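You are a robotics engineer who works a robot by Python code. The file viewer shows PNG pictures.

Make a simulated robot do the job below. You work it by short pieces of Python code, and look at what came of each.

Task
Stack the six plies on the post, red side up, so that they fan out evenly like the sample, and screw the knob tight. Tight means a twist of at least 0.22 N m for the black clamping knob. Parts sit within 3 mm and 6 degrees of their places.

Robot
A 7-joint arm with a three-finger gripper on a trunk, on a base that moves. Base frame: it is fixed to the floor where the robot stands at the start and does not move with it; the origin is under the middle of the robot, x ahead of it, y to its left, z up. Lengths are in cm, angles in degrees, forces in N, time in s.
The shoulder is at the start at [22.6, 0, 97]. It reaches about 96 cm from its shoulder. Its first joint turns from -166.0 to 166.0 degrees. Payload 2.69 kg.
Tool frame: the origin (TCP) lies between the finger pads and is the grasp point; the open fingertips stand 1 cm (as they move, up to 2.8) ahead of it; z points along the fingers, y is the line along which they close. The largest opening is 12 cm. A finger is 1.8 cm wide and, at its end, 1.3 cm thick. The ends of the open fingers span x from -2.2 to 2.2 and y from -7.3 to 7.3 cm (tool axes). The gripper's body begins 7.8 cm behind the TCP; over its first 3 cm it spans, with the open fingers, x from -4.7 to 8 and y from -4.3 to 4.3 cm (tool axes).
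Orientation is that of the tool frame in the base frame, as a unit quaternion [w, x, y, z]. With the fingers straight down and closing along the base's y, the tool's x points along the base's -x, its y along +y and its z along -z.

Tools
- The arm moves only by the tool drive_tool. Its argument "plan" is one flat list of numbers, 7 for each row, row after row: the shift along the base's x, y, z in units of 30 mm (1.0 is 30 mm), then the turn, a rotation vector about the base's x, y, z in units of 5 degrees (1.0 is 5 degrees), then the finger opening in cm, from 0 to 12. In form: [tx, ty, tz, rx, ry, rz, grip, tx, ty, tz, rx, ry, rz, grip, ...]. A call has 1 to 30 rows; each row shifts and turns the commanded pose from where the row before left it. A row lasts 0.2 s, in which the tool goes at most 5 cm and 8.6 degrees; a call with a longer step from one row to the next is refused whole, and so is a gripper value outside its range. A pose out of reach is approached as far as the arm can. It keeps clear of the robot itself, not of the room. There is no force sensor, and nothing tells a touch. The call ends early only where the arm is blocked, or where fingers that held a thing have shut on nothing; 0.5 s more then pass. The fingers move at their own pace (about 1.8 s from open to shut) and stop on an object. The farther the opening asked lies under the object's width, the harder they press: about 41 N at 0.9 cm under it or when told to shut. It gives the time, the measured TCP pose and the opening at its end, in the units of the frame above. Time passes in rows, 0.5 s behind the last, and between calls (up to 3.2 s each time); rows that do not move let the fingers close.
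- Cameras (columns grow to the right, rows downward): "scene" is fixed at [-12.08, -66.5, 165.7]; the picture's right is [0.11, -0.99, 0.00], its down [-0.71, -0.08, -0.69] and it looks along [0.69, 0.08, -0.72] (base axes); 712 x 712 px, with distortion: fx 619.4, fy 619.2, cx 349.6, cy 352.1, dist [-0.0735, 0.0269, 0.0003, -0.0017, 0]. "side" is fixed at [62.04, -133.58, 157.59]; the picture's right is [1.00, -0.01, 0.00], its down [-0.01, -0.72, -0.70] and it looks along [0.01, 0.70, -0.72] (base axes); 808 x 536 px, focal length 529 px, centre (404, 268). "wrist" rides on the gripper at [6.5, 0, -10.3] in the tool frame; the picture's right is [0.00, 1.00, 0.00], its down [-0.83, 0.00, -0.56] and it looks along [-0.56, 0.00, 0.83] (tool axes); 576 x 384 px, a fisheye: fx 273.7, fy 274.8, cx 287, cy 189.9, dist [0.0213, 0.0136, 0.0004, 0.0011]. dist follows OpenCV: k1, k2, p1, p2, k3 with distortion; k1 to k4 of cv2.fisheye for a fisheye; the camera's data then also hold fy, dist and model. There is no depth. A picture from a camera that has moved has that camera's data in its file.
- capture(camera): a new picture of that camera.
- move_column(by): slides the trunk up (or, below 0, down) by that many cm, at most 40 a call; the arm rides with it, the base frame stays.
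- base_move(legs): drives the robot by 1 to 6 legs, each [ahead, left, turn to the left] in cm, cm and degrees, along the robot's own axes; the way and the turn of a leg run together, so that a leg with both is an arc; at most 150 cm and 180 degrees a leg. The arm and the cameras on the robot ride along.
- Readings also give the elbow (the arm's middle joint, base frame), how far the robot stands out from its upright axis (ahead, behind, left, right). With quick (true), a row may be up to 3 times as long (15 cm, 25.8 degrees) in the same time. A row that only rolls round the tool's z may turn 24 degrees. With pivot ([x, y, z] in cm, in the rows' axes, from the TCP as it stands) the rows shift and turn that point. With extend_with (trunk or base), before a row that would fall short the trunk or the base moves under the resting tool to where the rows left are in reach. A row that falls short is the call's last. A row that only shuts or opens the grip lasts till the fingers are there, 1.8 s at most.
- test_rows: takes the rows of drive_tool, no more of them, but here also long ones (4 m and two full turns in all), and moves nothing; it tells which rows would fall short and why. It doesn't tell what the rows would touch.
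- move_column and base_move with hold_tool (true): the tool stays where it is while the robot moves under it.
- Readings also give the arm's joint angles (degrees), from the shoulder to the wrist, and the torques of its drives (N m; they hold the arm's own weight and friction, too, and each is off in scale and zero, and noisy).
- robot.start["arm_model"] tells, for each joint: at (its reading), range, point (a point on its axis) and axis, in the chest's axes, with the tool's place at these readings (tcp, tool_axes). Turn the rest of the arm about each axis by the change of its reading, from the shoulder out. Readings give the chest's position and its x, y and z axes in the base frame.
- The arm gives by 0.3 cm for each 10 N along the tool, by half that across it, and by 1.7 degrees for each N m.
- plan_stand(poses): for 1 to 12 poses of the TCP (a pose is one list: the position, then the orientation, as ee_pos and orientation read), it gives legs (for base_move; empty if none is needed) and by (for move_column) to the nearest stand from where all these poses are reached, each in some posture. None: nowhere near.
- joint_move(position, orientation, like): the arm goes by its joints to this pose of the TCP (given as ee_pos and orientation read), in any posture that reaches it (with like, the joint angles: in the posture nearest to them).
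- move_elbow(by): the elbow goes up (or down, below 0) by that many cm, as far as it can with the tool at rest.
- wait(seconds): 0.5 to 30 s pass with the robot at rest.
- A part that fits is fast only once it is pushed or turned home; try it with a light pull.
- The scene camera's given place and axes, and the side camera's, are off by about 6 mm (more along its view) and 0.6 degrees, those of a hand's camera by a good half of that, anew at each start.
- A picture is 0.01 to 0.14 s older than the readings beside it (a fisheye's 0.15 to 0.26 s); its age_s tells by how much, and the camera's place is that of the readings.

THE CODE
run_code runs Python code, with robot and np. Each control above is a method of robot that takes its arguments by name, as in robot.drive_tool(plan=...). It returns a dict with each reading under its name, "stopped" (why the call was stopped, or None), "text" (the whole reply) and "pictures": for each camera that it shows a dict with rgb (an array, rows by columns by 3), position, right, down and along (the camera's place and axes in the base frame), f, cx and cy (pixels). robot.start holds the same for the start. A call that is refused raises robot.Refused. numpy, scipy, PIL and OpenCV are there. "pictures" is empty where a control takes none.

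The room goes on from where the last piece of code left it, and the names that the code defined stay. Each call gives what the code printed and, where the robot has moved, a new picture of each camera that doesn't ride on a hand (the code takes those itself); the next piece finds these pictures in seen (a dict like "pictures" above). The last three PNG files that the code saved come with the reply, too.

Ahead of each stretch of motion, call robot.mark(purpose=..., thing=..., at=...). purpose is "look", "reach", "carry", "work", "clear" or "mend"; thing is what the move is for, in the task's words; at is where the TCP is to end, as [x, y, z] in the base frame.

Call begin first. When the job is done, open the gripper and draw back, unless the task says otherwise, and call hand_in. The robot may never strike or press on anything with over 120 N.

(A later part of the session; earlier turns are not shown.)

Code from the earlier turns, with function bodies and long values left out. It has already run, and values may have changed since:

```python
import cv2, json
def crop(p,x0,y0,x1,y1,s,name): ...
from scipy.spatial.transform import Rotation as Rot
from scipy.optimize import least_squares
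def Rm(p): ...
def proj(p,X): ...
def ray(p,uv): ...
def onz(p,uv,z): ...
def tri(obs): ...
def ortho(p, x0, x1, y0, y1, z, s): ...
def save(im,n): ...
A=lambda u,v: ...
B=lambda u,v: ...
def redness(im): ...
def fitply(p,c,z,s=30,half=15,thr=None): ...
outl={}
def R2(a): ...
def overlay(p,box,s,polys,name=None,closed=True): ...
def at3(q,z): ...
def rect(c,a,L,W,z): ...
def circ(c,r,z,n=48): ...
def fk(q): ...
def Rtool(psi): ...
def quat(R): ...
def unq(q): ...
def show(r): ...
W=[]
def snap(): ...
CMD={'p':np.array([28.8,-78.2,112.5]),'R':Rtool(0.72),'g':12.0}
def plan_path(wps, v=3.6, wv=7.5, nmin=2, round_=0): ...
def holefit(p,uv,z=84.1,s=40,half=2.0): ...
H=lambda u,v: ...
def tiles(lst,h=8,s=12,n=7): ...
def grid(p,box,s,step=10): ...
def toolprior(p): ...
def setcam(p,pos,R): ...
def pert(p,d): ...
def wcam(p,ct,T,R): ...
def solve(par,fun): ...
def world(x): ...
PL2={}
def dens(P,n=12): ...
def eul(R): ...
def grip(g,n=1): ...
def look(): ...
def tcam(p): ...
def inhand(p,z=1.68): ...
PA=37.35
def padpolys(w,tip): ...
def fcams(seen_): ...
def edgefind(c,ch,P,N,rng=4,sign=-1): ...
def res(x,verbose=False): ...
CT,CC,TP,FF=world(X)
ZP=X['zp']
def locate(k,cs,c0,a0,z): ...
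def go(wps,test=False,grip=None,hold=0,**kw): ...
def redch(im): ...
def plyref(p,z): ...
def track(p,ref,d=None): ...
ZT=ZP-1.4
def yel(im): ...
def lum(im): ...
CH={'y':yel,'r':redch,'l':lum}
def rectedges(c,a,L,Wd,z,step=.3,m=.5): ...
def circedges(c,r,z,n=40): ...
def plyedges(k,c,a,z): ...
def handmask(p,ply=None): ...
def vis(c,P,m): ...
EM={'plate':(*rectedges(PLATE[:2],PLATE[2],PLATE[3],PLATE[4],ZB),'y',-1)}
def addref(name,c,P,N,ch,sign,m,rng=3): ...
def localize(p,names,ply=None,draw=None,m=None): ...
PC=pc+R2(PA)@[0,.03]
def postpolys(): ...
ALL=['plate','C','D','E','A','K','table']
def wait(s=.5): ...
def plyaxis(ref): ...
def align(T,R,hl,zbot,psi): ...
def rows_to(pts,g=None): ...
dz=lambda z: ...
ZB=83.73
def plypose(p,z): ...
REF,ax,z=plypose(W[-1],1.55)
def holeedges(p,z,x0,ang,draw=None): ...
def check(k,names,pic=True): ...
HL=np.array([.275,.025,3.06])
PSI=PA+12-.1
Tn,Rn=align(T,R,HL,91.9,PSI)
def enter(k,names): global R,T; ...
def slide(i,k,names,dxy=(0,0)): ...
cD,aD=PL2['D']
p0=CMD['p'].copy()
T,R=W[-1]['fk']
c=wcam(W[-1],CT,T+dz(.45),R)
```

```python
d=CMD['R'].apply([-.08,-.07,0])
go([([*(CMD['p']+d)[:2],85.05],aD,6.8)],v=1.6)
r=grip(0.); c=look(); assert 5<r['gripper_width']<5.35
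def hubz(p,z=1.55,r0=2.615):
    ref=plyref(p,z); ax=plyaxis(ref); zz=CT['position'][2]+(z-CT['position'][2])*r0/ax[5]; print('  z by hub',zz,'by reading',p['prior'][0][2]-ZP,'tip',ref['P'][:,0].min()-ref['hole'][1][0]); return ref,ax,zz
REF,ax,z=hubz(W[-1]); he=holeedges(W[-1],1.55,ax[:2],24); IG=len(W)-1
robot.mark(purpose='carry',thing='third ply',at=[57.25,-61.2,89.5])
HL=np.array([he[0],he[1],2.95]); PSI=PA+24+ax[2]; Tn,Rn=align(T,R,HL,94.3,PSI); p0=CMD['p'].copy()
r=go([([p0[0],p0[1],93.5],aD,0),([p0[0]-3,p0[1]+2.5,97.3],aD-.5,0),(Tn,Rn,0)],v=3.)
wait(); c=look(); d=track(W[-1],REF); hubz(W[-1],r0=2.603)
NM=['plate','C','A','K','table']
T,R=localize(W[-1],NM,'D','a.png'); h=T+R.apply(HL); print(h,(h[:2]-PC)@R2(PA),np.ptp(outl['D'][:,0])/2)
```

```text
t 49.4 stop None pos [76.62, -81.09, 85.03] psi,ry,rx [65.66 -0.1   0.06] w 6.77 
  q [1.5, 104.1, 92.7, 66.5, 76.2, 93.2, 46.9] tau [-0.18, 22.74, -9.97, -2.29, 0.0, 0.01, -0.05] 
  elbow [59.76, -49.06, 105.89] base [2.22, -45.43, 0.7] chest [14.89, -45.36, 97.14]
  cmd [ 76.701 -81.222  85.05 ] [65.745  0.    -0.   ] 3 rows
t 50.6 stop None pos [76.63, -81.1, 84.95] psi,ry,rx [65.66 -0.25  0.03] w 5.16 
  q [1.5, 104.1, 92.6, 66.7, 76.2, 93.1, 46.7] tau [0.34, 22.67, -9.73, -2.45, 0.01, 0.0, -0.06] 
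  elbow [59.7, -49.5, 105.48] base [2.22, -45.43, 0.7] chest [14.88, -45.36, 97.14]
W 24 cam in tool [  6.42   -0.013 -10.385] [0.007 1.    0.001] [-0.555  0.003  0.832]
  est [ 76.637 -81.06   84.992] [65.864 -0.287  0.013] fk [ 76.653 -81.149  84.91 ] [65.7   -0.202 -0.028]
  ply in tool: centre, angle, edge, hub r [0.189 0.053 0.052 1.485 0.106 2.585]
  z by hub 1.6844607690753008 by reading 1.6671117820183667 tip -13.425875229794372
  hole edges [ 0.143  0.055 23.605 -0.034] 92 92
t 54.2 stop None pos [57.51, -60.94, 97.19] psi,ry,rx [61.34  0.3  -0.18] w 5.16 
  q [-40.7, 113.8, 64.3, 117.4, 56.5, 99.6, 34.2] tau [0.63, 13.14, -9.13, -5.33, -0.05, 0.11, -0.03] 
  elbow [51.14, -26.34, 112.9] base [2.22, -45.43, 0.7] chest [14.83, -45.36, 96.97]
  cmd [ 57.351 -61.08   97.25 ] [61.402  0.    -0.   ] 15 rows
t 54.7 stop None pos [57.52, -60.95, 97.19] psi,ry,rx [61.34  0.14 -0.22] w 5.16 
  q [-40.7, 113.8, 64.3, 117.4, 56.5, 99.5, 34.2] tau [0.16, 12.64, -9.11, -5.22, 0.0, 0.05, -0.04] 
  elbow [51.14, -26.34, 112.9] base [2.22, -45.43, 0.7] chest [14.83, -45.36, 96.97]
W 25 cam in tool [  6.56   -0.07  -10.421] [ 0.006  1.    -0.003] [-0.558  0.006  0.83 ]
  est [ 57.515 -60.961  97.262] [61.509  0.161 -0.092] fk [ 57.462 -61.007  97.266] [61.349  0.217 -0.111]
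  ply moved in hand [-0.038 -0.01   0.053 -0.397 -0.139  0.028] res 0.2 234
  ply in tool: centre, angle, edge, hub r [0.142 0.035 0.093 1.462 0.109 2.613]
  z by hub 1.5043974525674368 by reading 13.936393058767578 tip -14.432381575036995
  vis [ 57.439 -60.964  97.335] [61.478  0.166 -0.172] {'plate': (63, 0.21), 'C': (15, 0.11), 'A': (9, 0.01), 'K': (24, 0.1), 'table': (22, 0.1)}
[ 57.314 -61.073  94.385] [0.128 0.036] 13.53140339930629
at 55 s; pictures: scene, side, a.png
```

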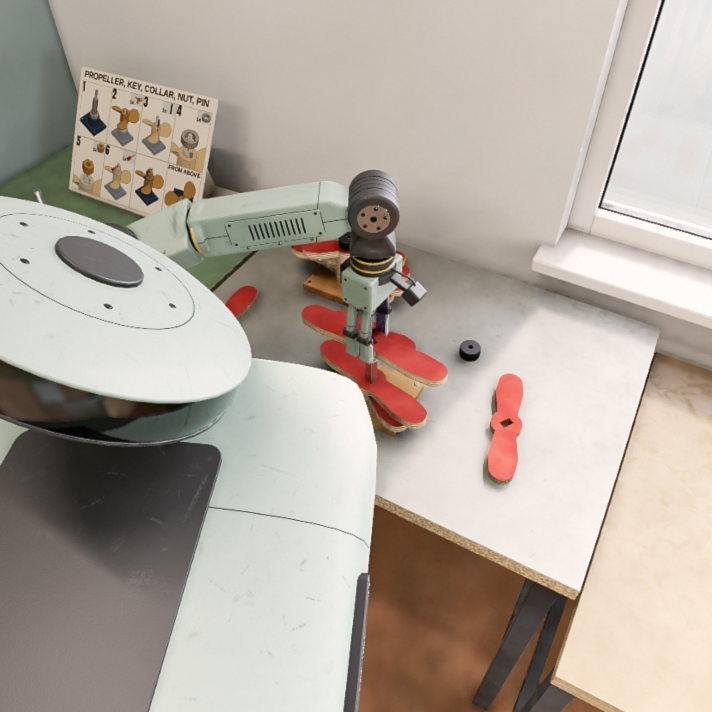

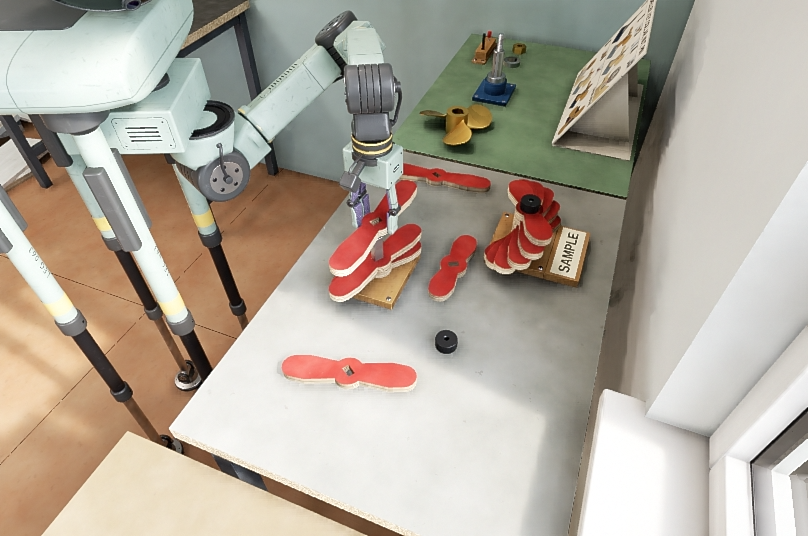

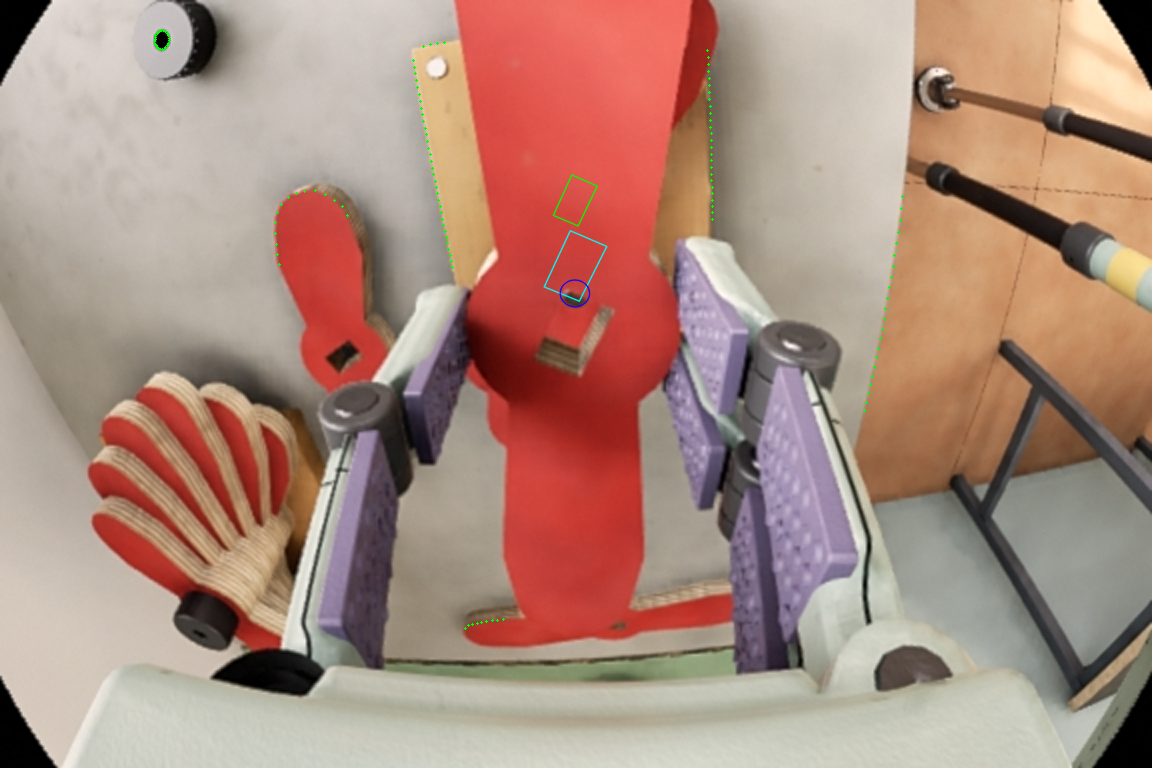

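```python
HL=np.array([.10,.05,3.03])
c=W[-1]['cam']; m=handmask(W[-1],'D')
addref('C2',c,*plyedges('C',*PL2['C'],ZP),'r',-1,m)
e=onz(c,np.array([H(913,10),H(866,410)]),ZT); t=(e[1]-e[0])/np.linalg.norm(e[1]-e[0])
addref('table2',c,np.linspace(e[0],e[1],70),np.tile([-t[1],t[0],0],(70,1)),'y',1,m,4)
e=onz(c,np.array([H(390,660),H(730,656)]),ZT); t=(e[1]-e[0])/np.linalg.norm(e[1]-e[0]); print(e)
NM=['plate','C2','K','table2']
Tn,Rn=align(T,R,HL,91.9,PSI); Tn=Tn+[-.04,-.05,0]
rows_to([(Tn+dz(z),Rn) for z in(1.9,1.2,.5,.1,0)])
wait(); T,R=check('D',NM)
```

```text
C2 40 [-0.02  0.06  0.14]
table2 69 [-0.14  0.    0.14]
[[ 94.982 -30.978  81.925]
 [ 64.296 -16.094  81.925]]
t 55.9 stop None pos [57.37, -60.85, 94.91] psi,ry,rx [61.34  0.14 -0.22] w 5.16 
  q [-40.9, 112.3, 66.4, 120.2, 58.6, 97.3, 33.2] tau [0.02, 12.41, -9.19, -4.85, -0.01, 0.04, -0.06] 
  elbow [51.68, -25.73, 112.19] base [2.22, -45.43, 0.7] chest [14.83, -45.36, 96.97]
  cmd [ 57.286 -61.165  94.93 ] [61.402  0.    -0.   ] 5 rows
t 56.4 stop None pos [57.36, -60.85, 94.93] psi,ry,rx [61.34  0.14 -0.22] w 5.16 
  q [-40.9, 112.3, 66.4, 120.2, 58.6, 97.4, 33.2] tau [0.32, 12.89, -9.19, -5.14, -0.06, 0.09, -0.05] 
  elbow [51.68, -25.73, 112.19] base [2.22, -45.43, 0.7] chest [14.83, -45.36, 96.97]
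W 26 cam in tool [  6.727  -0.013 -10.25 ] [ 0.003  1.    -0.001] [-0.557  0.003  0.831]
  est [ 57.3   -60.936  94.911] [61.433  0.149 -0.151] fk [ 57.265 -61.016  94.869] [61.347  0.152 -0.041]
  vis [ 57.225 -61.003  94.941] [61.476  0.18  -0.199] {'plate': (57, 0.3), 'C2': (40, 0.1), 'K': (24, 0.18), 'table2': (65, 0.1)}
hole bottom [ 57.123 -61.077  91.911] err [-0.026  0.148]
at 56 s; pictures: scene, side, b.png
```

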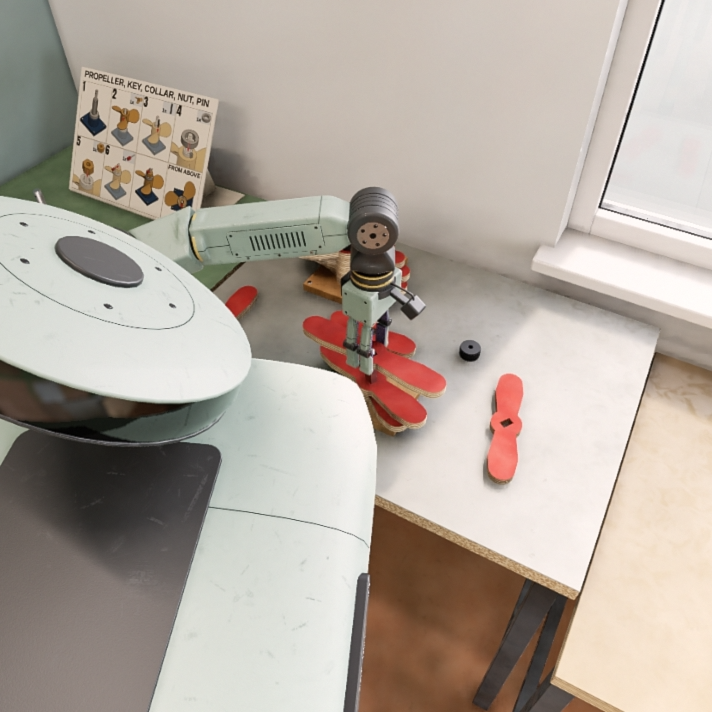

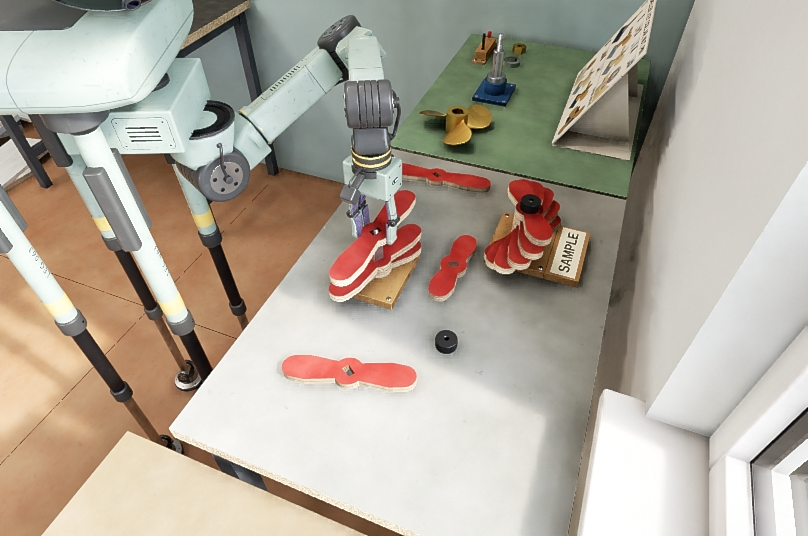

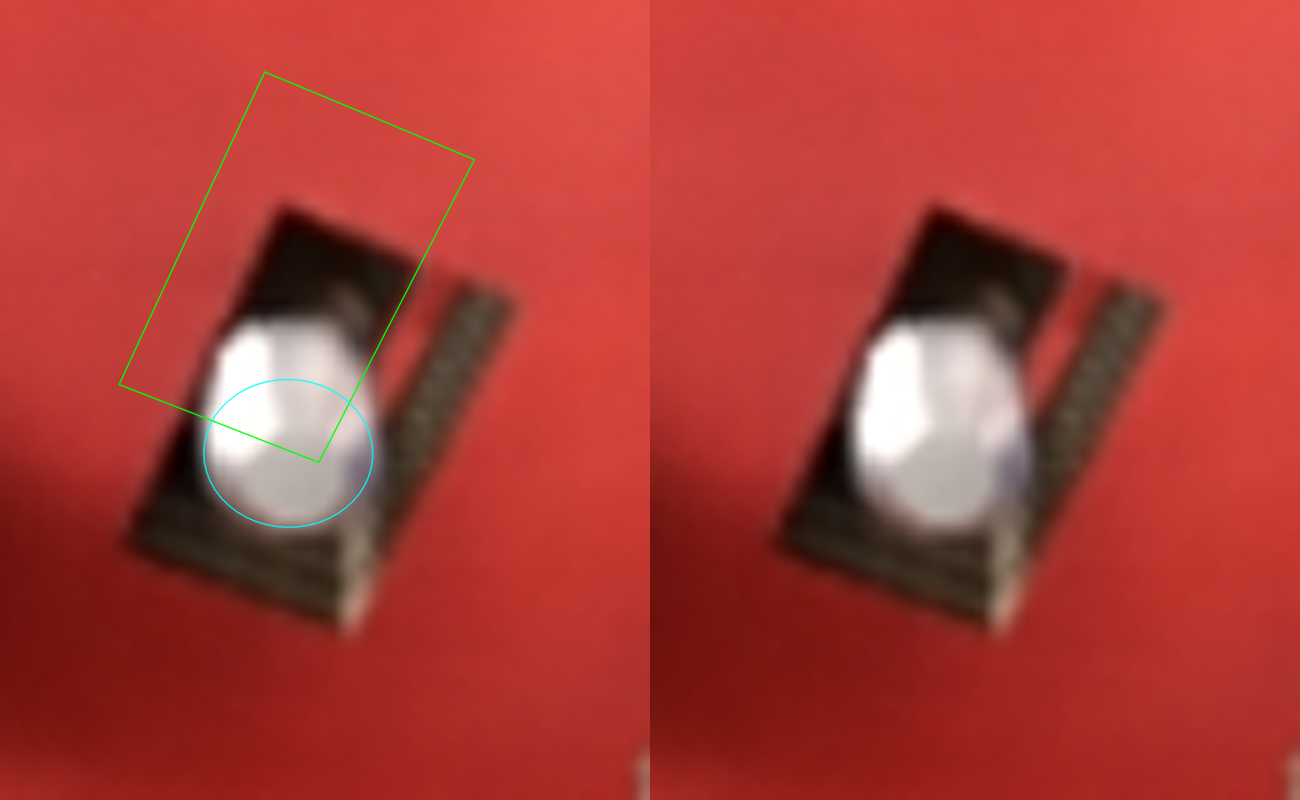

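```python
r,d=enter('D',NM)
```

```text
t 57.9 stop None pos [57.25, -61.1, 93.84] psi,ry,rx [61.34  0.26 -0.02] w 5.16 
  q [-40.7, 111.8, 67.5, 120.9, 59.5, 96.6, 33.0] tau [-0.03, 12.33, -9.49, -4.71, 0.15, -0.19, -0.09] 
  elbow [51.59, -25.89, 111.66] base [2.22, -45.43, 0.7] chest [14.83, -45.36, 96.97]
  cmd [ 57.335 -61.105  94.039] [61.402  0.    -0.   ] 6 rows
W 27 cam in tool [  6.523  -0.082 -10.445] [0.006 1.    0.   ] [-0.557  0.003  0.83 ]
  est [ 57.272 -61.112  93.92 ] [61.498  0.215  0.034] fk [ 57.315 -61.125  93.935] [61.275  0.204  0.027]
  vis [ 57.309 -61.122  94.119] [61.446  0.255 -0.058] {'plate': (54, 0.3), 'C2': (39, 0.08), 'K': (24, 0.11), 'table2': (65, 0.1)}
hole bottom [ 57.204 -61.189  91.089] err [-0.03   0.011]
  ply moved in hand [-0.025 -0.009  0.052 -0.398 -0.089  0.018] res 0.2 255
at 58 s; pictures: scene, side, b.png
```

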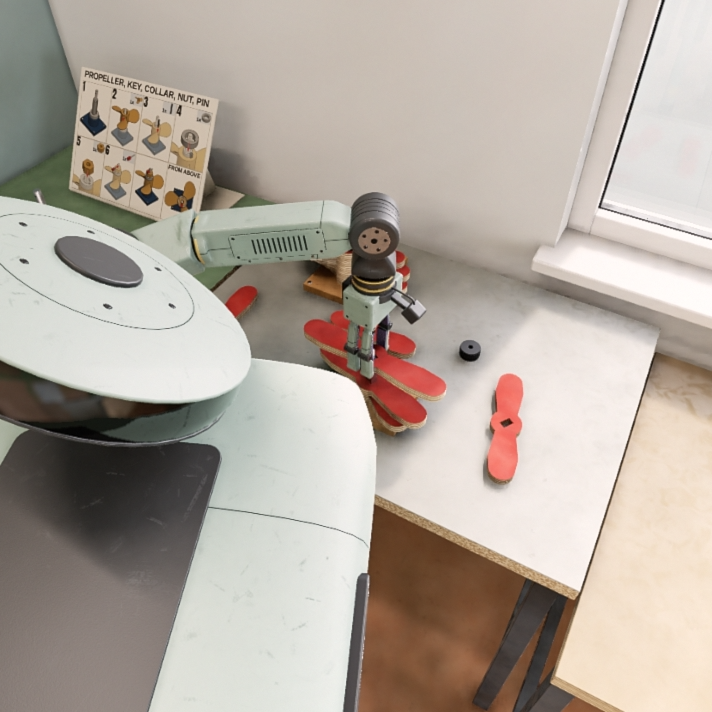

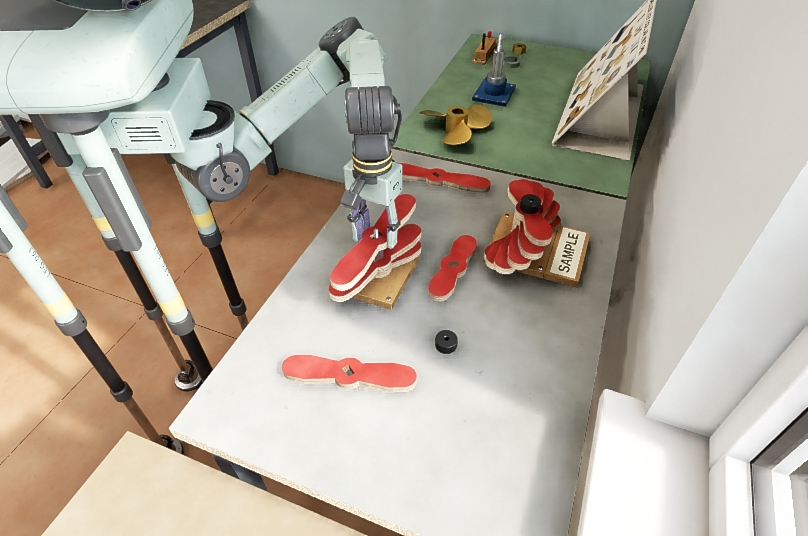

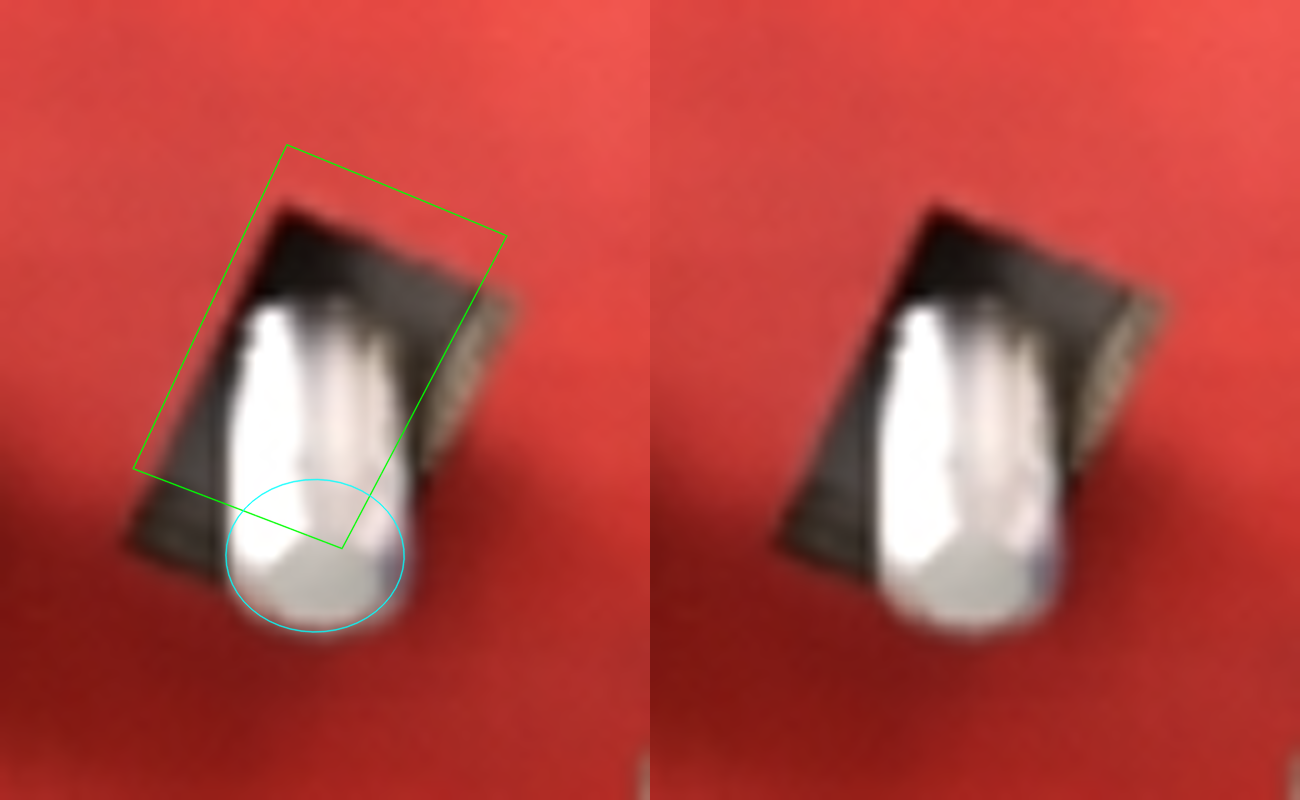

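```python
slide(2,'D',NM)
robot.mark(purpose='clear',thing='third ply',at=[57.3,-61.1,97])
grip(7.0)
cA,aA=PL2['A']; p0=CMD['p'].copy()
robot.mark(purpose='reach',thing='fourth ply',at=[float(cA[0]),float(cA[1]),84.9])
wp=[([p0[0],p0[1]+.1,94],PSI,7),([p0[0]+1.2,p0[1]+2.8,97.8],PSI-4,7),([67,-38,94],-6,7),([cA[0]-.05,cA[1]-.15,88.3],aA,7),([*cA,87],aA,7)]
go(wp,test=True); go(wp)
c=look(); ref,ax,z=hubz(W[-1],3.8,2.63); print(ax[0]-(z-3.8)*.48)
T,R=W[-1]['fk']; c=wcam(W[-1],CT,T+dz(.35),R); print(holefit(c,proj(c,[*cA,ZP]),ZP),cA)
overlay(c,(0,0,576,384),2,[at3(outl[k]@R2(PL2[k][1]).T+PL2[k][0],ZP) for k in 'AC'],'a.png')
```

```text
t 59.3 stop None pos [57.28, -61.04, 89.54] psi,ry,rx [61.34  0.1  -0.06] w 5.16 
  q [-40.8, 109.0, 72.3, 124.6, 64.2, 92.9, 31.8] tau [0.35, 13.13, -9.06, -4.51, 0.44, -0.36, -0.1] 
  elbow [52.25, -25.48, 109.91] base [2.22, -45.43, 0.7] chest [14.81, -45.35, 96.98]
  cmd [ 57.335 -61.105  89.54 ] [61.402  0.    -0.   ] 6 rows
W 28 cam in tool [  6.467  -0.221 -10.459] [ 0.006  1.    -0.001] [-0.556  0.005  0.831]
  est [ 57.363 -61.062  89.622] [61.511  0.123 -0.017] fk [ 57.398 -61.098  89.553] [61.393  0.209 -0.08 ]
  vis [ 57.296 -61.071  89.915] [61.663  0.215 -0.582] {'plate': (52, 0.34), 'C2': (35, 0.21), 'table2': (68, 0.1)}
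hole bottom [ 57.193 -61.166  86.886] err [-0.024  0.035]
  ply moved in hand [ 0.074 -0.027  0.03  -1.214 -0.191 -0.017] res 0.2 177
t 60.2 stop None pos [57.38, -61.1, 89.62] psi,ry,rx [61.34  0.1  -0.06] w 6.95 
  q [-40.7, 109.1, 72.4, 124.6, 64.3, 92.8, 31.8] tau [-0.02, 13.15, -9.25, -4.17, -0.05, 0.1, -0.03] 
  elbow [52.2, -25.4, 109.56] base [2.22, -45.44, 0.7] chest [14.83, -45.36, 96.97]
17 rows every row is in reach
t 64.2 stop None pos [70.12, -30.25, 87.07] psi,ry,rx [-18.19  -0.1   -0.13] w 6.95 
  q [-70.9, 99.4, 77.1, 104.6, 77.4, 99.7, 162.9] tau [0.27, 17.29, -10.77, -2.03, 0.1, 0.02, -0.07] 
  elbow [39.17, -12.66, 103.58] base [2.22, -45.43, 0.7] chest [14.83, -45.36, 96.93]
  cmd [ 70.342 -30.221  87.   ] [-17.974   0.     -0.   ] 17 rows
W 29 cam in tool [  6.418  -0.081 -10.225] [0.006 1.    0.001] [-0.555  0.003  0.832]
  est [ 70.152 -30.285  87.033] [-18.003  -0.094  -0.152] fk [ 70.202 -30.351  87.033] [-18.104  -0.121  -0.178]
  ply in tool: centre, angle, edge, hub r [-0.196  0.125 -0.08   1.504  0.111  2.637]
  z by hub 3.7639040225280986 by reading 3.707795182409143 tip -12.894207142933688
-0.17842061687512295
(array([287.693, 153.488]), array([ 70.543, -30.352]), np.float64(-52.53085171146773), array([1.261, 2.075]), np.float64(2.6231937499999995)) [ 70.342 -30.221]
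at 64 s; pictures: scene, side, a.png
```

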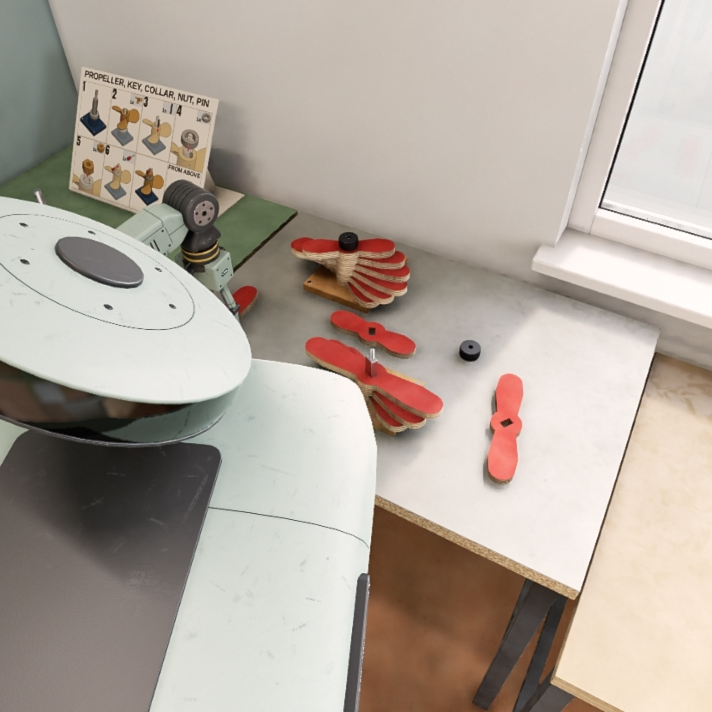

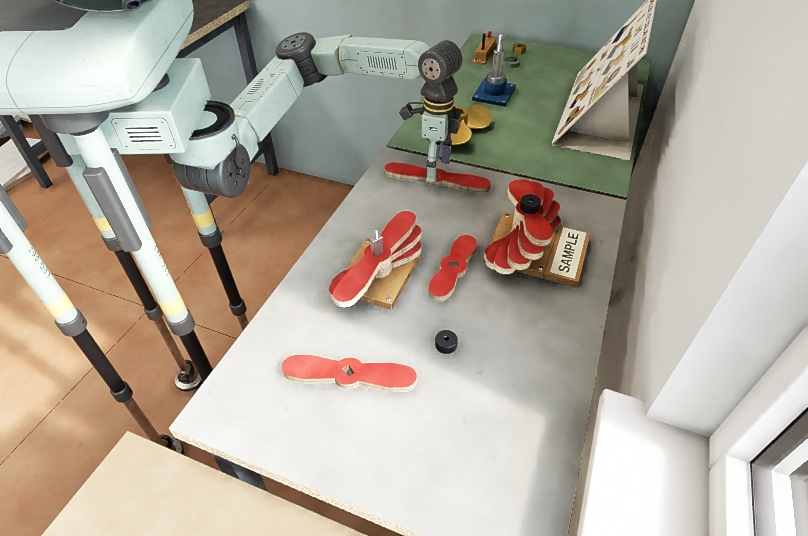

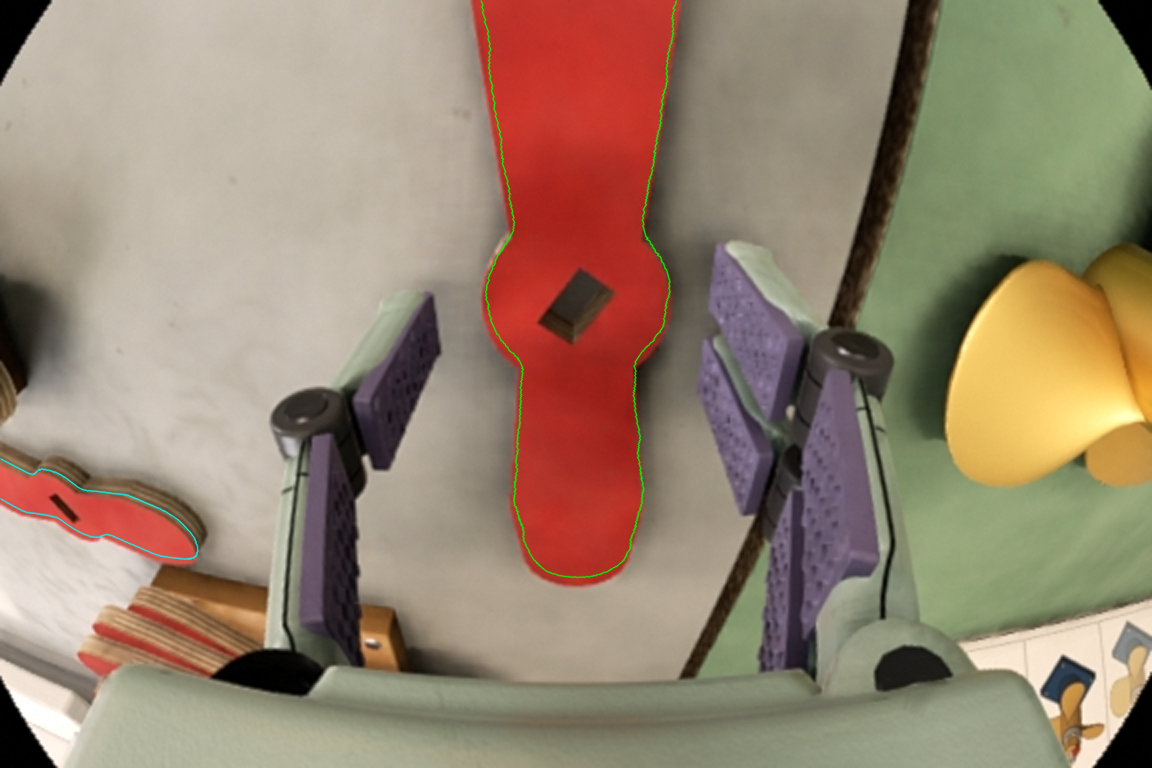

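```python
d=CMD['R'].apply([-.08,.05,0])
go([([*(CMD['p']+d)[:2],84.88],aA,7)],v=1.6)
r=grip(0.); c=look(); assert 5<r['gripper_width']<5.35
REF,ax,z=hubz(W[-1]); he=holeedges(W[-1],1.55,ax[:2],36); IG=len(W)-1
robot.mark(purpose='carry',thing='fourth ply',at=[57.25,-61.2,90.9])
HL=np.array([he[0],he[1],2.95]); PSI=PA+36+ax[2]; Tn,Rn=align(T,R,HL,94.3,PSI); p0=CMD['p'].copy()
r=go([([p0[0]-.1,p0[1]-.2,88.5],aA+1,0),([67.5,-37,95.5],5,0),([63.5,-46.5,97.7],32,0),(Tn,Rn,0)],v=3.,wv=6.5)
wait(); c=look(); d=track(W[-1],REF); hubz(W[-1],r0=2.603)
T,R=localize(W[-1],NM,'A','a.png'); h=T+R.apply(HL); print(h,(h[:2]-PC)@R2(PA),np.ptp(outl['A'][:,0])/2)
```

```text
t 65.0 stop None pos [70.39, -30.16, 84.8] psi,ry,rx [-18.19  -0.1   -0.13] w 6.95 
  q [-71.0, 97.8, 79.1, 105.3, 79.4, 98.2, 162.9] tau [-0.21, 17.44, -11.11, -1.63, 0.15, 0.02, -0.08] 
  elbow [39.23, -12.51, 102.21] base [2.22, -45.43, 0.7] chest [14.83, -45.35, 96.93]
  cmd [ 70.434 -30.198  84.88 ] [-17.974   0.     -0.   ] 3 rows
t 66.4 stop None pos [70.48, -30.14, 84.83] psi,ry,rx [-18.3   -0.21  -0.15] w 5.17 
  q [-70.9, 97.8, 79.0, 105.2, 79.4, 98.2, 163.0] tau [0.13, 17.22, -10.68, -1.85, 0.02, 0.12, -0.05] 
  elbow [39.26, -12.3, 102.16] base [2.22, -45.43, 0.7] chest [14.83, -45.36, 96.93]
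W 30 cam in tool [  6.496  -0.113 -10.398] [ 0.006  1.    -0.   ] [-0.555  0.003  0.832]
  est [ 70.468 -30.175  84.877] [-18.132  -0.193  -0.144] fk [ 70.468 -30.265  84.908] [-18.18   -0.152  -0.207]
  ply in tool: centre, angle, edge, hub r [ 0.1    0.052 -0.122  1.495  0.112  2.625]
  z by hub 1.5066630640805094 by reading 1.5518284152204984 tip -12.791953457941915
  hole edges [ 0.103  0.052 35.409 -0.024] 92 92
t 70.5 stop None pos [57.51, -61.08, 97.17] psi,ry,rx [72.91 -0.2  -0.28] w 5.17 
  q [-41.1, 114.5, 64.7, 117.9, 56.5, 98.4, 22.9] tau [0.06, 12.39, -9.35, -4.84, 0.05, 0.07, -0.05] 
  elbow [50.74, -25.97, 113.46] base [2.22, -45.43, 0.7] chest [14.83, -45.28, 97.1]
  cmd [ 57.313 -61.096  97.25 ] [73.228  0.    -0.   ] 18 rows
t 71.0 stop None pos [57.51, -61.06, 97.18] psi,ry,rx [72.75 -0.14 -0.18] w 5.17 
  q [-41.2, 114.5, 64.7, 117.9, 56.5, 98.4, 22.9] tau [0.01, 12.9, -8.98, -5.31, -0.04, 0.06, 0.0] 
  elbow [50.74, -25.97, 113.46] base [2.22, -45.43, 0.7] chest [14.83, -45.28, 97.1]
W 31 cam in tool [  6.568  -0.002 -10.304] [0.007 1.    0.001] [-0.556  0.003  0.831]
  est [ 57.484 -61.084  97.184] [72.962 -0.171 -0.175] fk [ 57.448 -61.05   97.057] [72.901 -0.212 -0.187]
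  ply moved in hand [-0.075 -0.009  0.068 -0.765 -0.102 -0.013] res 0.2 230
  ply in tool: centre, angle, edge, hub r [0.107 0.031 0.194 1.453 0.123 2.621]
  z by hub 1.4706488210150948 by reading 13.859265449005775 tip -12.621770412218831
  vis [ 57.367 -61.007  97.244] [73.04  -0.306 -0.508] {'plate': (52, 0.21), 'C2': (40, 0.1), 'table2': (39, 0.1)}
[ 57.303 -61.117  94.295] [0.093 0.008] 12.802884317752948
at 71 s; pictures: scene, side, a.png
```

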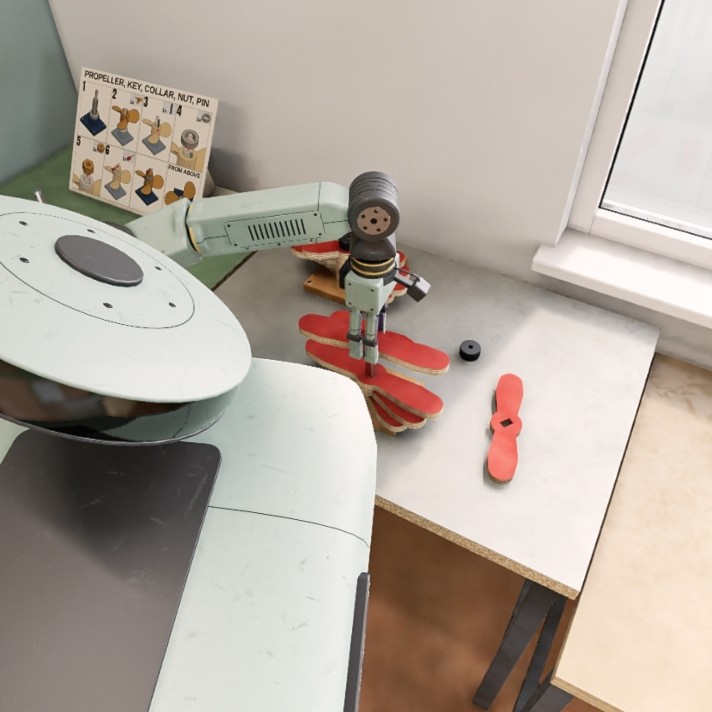

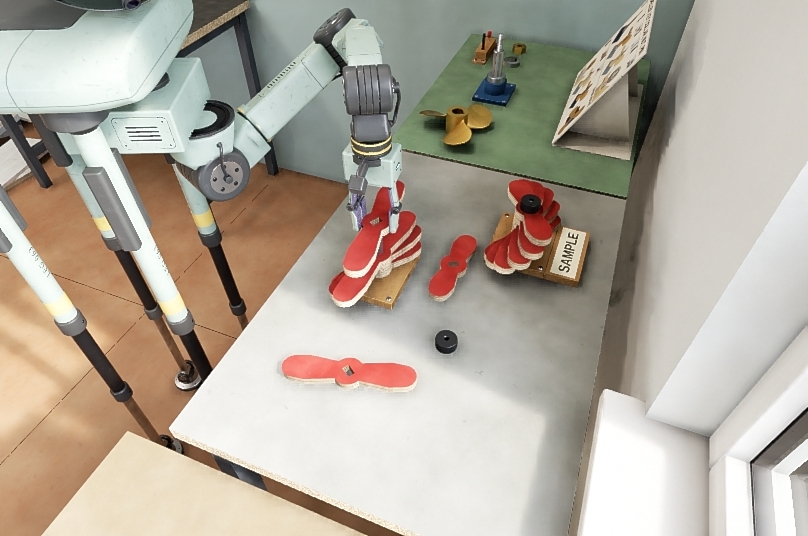

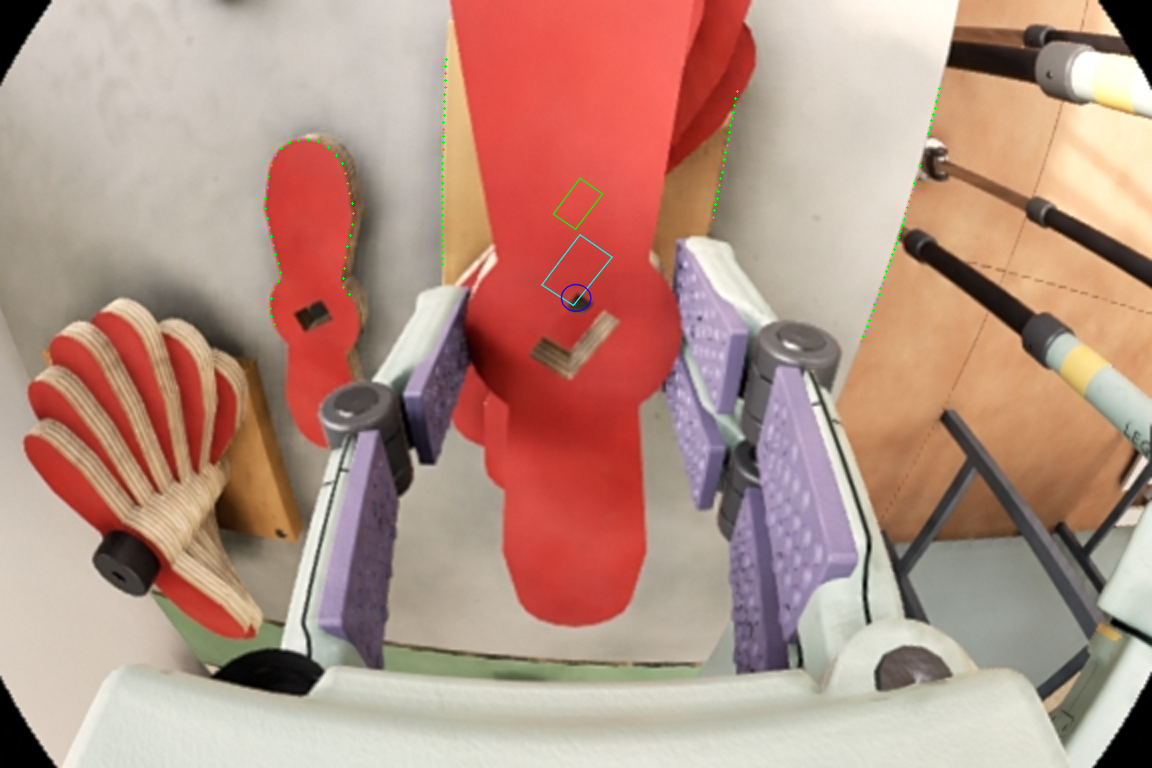

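```python
def localize(p,names,ply=None,draw=None,m=None):
    T0=(p['prior'][0]+p['fk'][0])/2; R0=Rot.from_euler('x',-.08,degrees=True)*Rot.concatenate([p['prior'][1],p['fk'][1]]).mean(); m=handmask(p,ply) if m is None else m; chs={k:f(p['rgb']) for k,f in CH.items()}
    cam=lambda d:wcam(p,CT,T0+d[:3],Rot.from_rotvec(d[3:],degrees=True)*R0); d=np.zeros(6)
    rob=lambda e:np.sign(e)*np.sqrt(np.log1p(e*e))
    for rng in (7,4,2.5,2.5):
        c=cam(d); D=[]
        for k in names:
            P,N,ch,sg=EM[k]; uv,n,g,ok=edgefind(c,chs[ch],P,N,rng,sg); ok&=vis(c,P,m)
            if ok.sum()>3: ok&=g>max(np.median(g[ok])*.5,.01); D.append((P[ok],uv[ok],n[ok],k))
        P,uv,n=[np.vstack([a[i] for a in D]) for i in range(3)]
        s=least_squares(lambda d:np.r_[rob(((proj(cam(d),P)-uv)*n).sum(1)/.4)*.5,d/[.3,.3,.3,.07,.07,.3]],d,diff_step=None); d=s.x
    T=T0+d[:3]; R=Rot.from_rotvec(d[3:],degrees=True)*R0; c=cam(d); p['vis']=(T,R); p['cam']=c
    print('  vis',T,eul(R),{a[3]:(len(a[0]),round(float(np.median(np.abs(((proj(c,a[0])-a[1])*a[2]).sum(1)))),2)) for a in D if len(a[0])})
    if draw:
        im=overlay(c,(0,0,576,384),2,postpolys()[:3])
        for q in proj(c,P): cv2.circle(im,tuple(np.round((q+.5)*2-.5).astype(int)),1,(0,255,0),-1)
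        save(im,draw)
    return T,R
c25=W[25]['cam']; m=handmask(W[25],'D')
addref('Ch',c25,*rectedges(PL2['C'][0],PL2['C'][1]-60,1.98,1.2,ZP,.15,.25),'r',1,m)
NM=['plate','C2','Ch','table2']
T,R=localize(W[-1],NM,'A')
HL=np.array([.11,.05,2.94])
Tn,Rn=align(T,R,HL,91.9,PSI); Tn=Tn+[-.02,-.02,0]
rows_to([(Tn+dz(z),Rn) for z in(1.9,1.2,.5,.1,0)])
wait(); T,R=check('A',NM)
```

```text
Ch 19 [-0.14 -0.1  -0.03]
  vis [ 57.421 -61.038  97.22 ] [72.955 -0.216 -0.275] {'plate': (52, 0.2), 'C2': (40, 0.1), 'Ch': (19, 0.11), 'table2': (39, 0.1)}
t 72.1 stop None pos [57.34, -61.16, 94.85] psi,ry,rx [72.75 -0.14 -0.18] w 5.17 
  q [-41.2, 113.1, 66.9, 120.4, 58.6, 96.3, 22.0] tau [0.2, 12.56, -9.1, -4.66, 0.04, 0.0, -0.09] 
  elbow [51.2, -25.93, 112.39] base [2.22, -45.43, 0.7] chest [14.83, -45.28, 97.1]
  cmd [ 57.294 -61.108  94.84 ] [73.228  0.    -0.   ] 5 rows
t 72.6 stop None pos [57.33, -61.16, 94.87] psi,ry,rx [72.75 -0.3  -0.21] w 5.17 
  q [-41.2, 113.1, 66.9, 120.4, 58.6, 96.3, 22.0] tau [0.24, 12.68, -9.08, -4.98, -0.01, 0.08, -0.04] 
  elbow [51.13, -25.79, 112.62] base [2.22, -45.43, 0.7] chest [14.83, -45.28, 97.1]
W 32 cam in tool [  6.399  -0.022 -10.388] [ 0.005  1.    -0.003] [-0.557  0.005  0.831]
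  est [ 57.328 -61.096  94.92 ] [72.903 -0.233 -0.132] fk [ 57.348 -61.14   94.728] [72.869 -0.241 -0.155]
  vis [ 57.29  -61.171  94.896] [72.96  -0.229 -0.229] {'plate': (49, 0.3), 'C2': (40, 0.1), 'Ch': (19, 0.1), 'table2': (45, 0.1)}
hole bottom [ 57.222 -61.273  91.956] err [-0.067 -0.067]
at 73 s; pictures: scene, side, b.png
```

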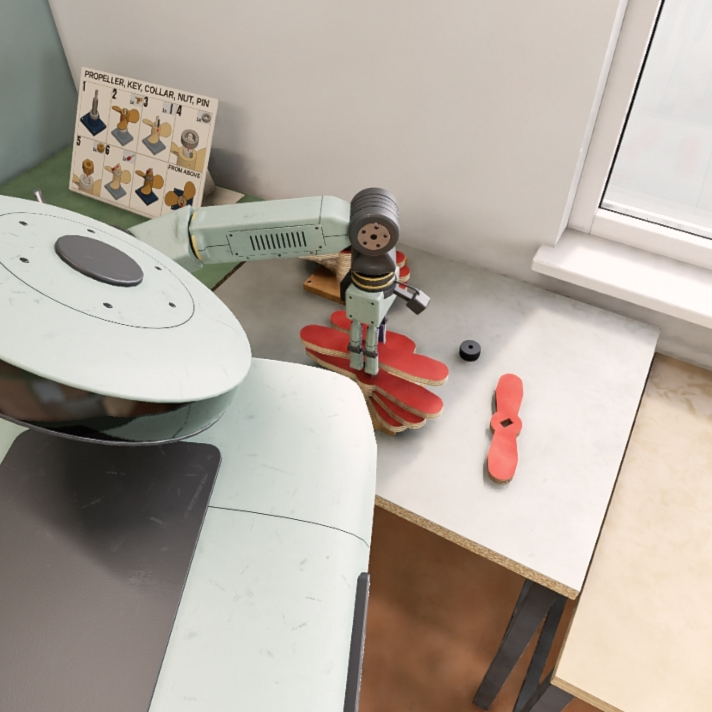

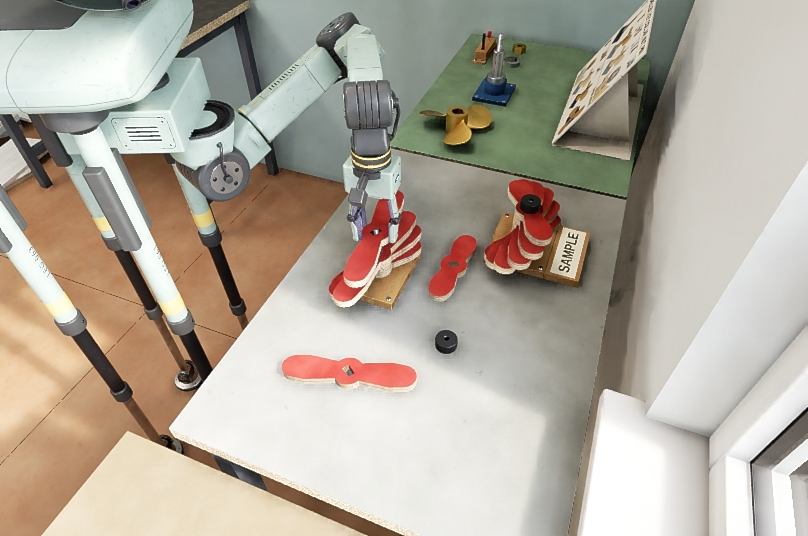

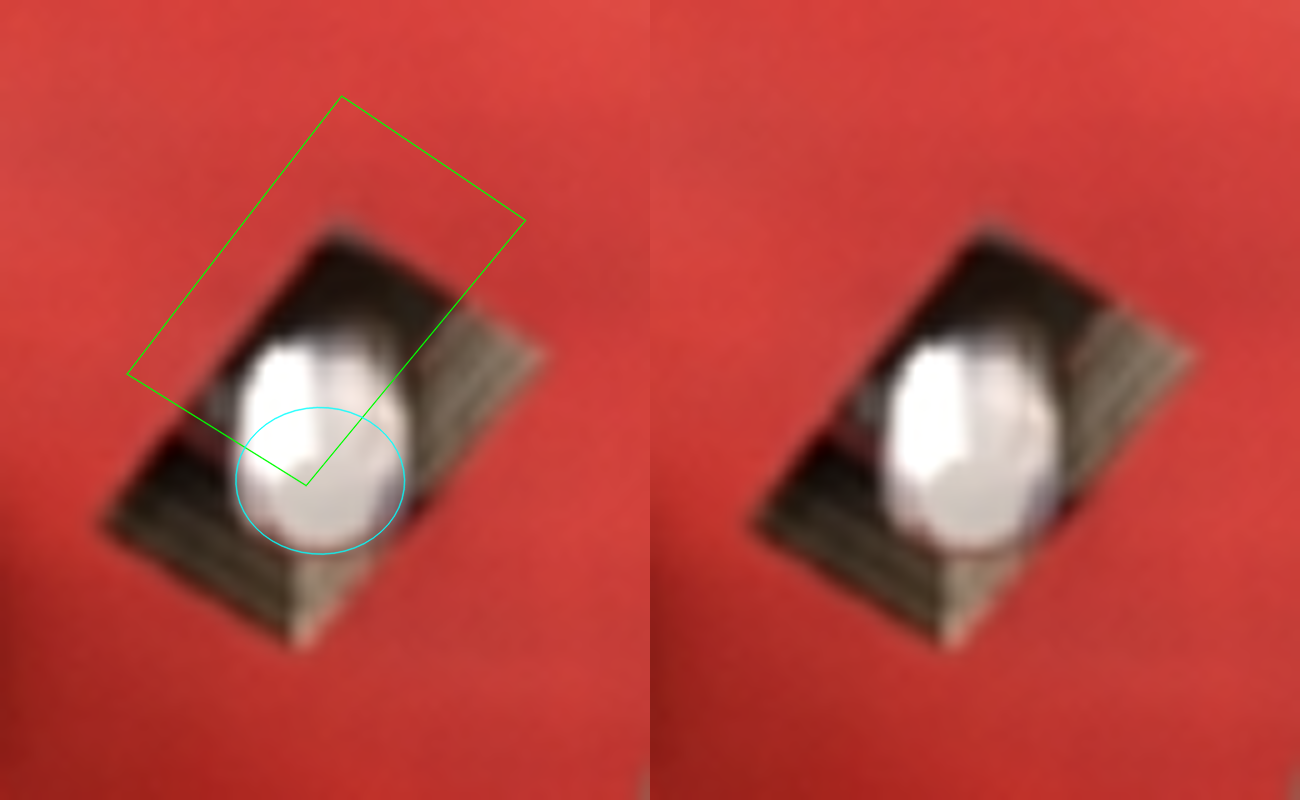

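```python
T=T+[0,.02,0]
r,d=enter('A',NM)
```

```text
t 74.0 stop None pos [57.32, -61.05, 93.76] psi,ry,rx [73.33 -0.27 -0.37] w 5.17 
  q [-41.5, 112.5, 67.9, 121.6, 59.5, 95.2, 21.3] tau [0.31, 12.58, -8.78, -4.86, -0.09, 0.32, -0.04] 
  elbow [51.22, -25.72, 111.91] base [2.22, -45.43, 0.7] chest [14.83, -45.28, 97.09]
  cmd [ 57.302 -61.077  93.95 ] [73.228  0.    -0.   ] 6 rows
W 33 cam in tool [  6.446  -0.041 -10.369] [ 0.004  1.    -0.001] [-0.559  0.004  0.829]
  est [ 57.334 -60.998  93.811] [73.452 -0.278 -0.216] fk [ 57.279 -61.067  93.668] [73.325 -0.216 -0.267]
  vis [ 57.275 -61.072  93.992] [73.472 -0.239 -0.333] {'plate': (48, 0.21), 'C2': (40, 0.1), 'Ch': (19, 0.1), 'table2': (48, 0.1)}
hole bottom [ 57.208 -61.18   91.053] err [-0.021  0.015]
  ply moved in hand [-0.048 -0.01   0.058 -0.717 -0.114 -0.013] res 0.2 225
at 74 s; pictures: scene, side, b.png
```

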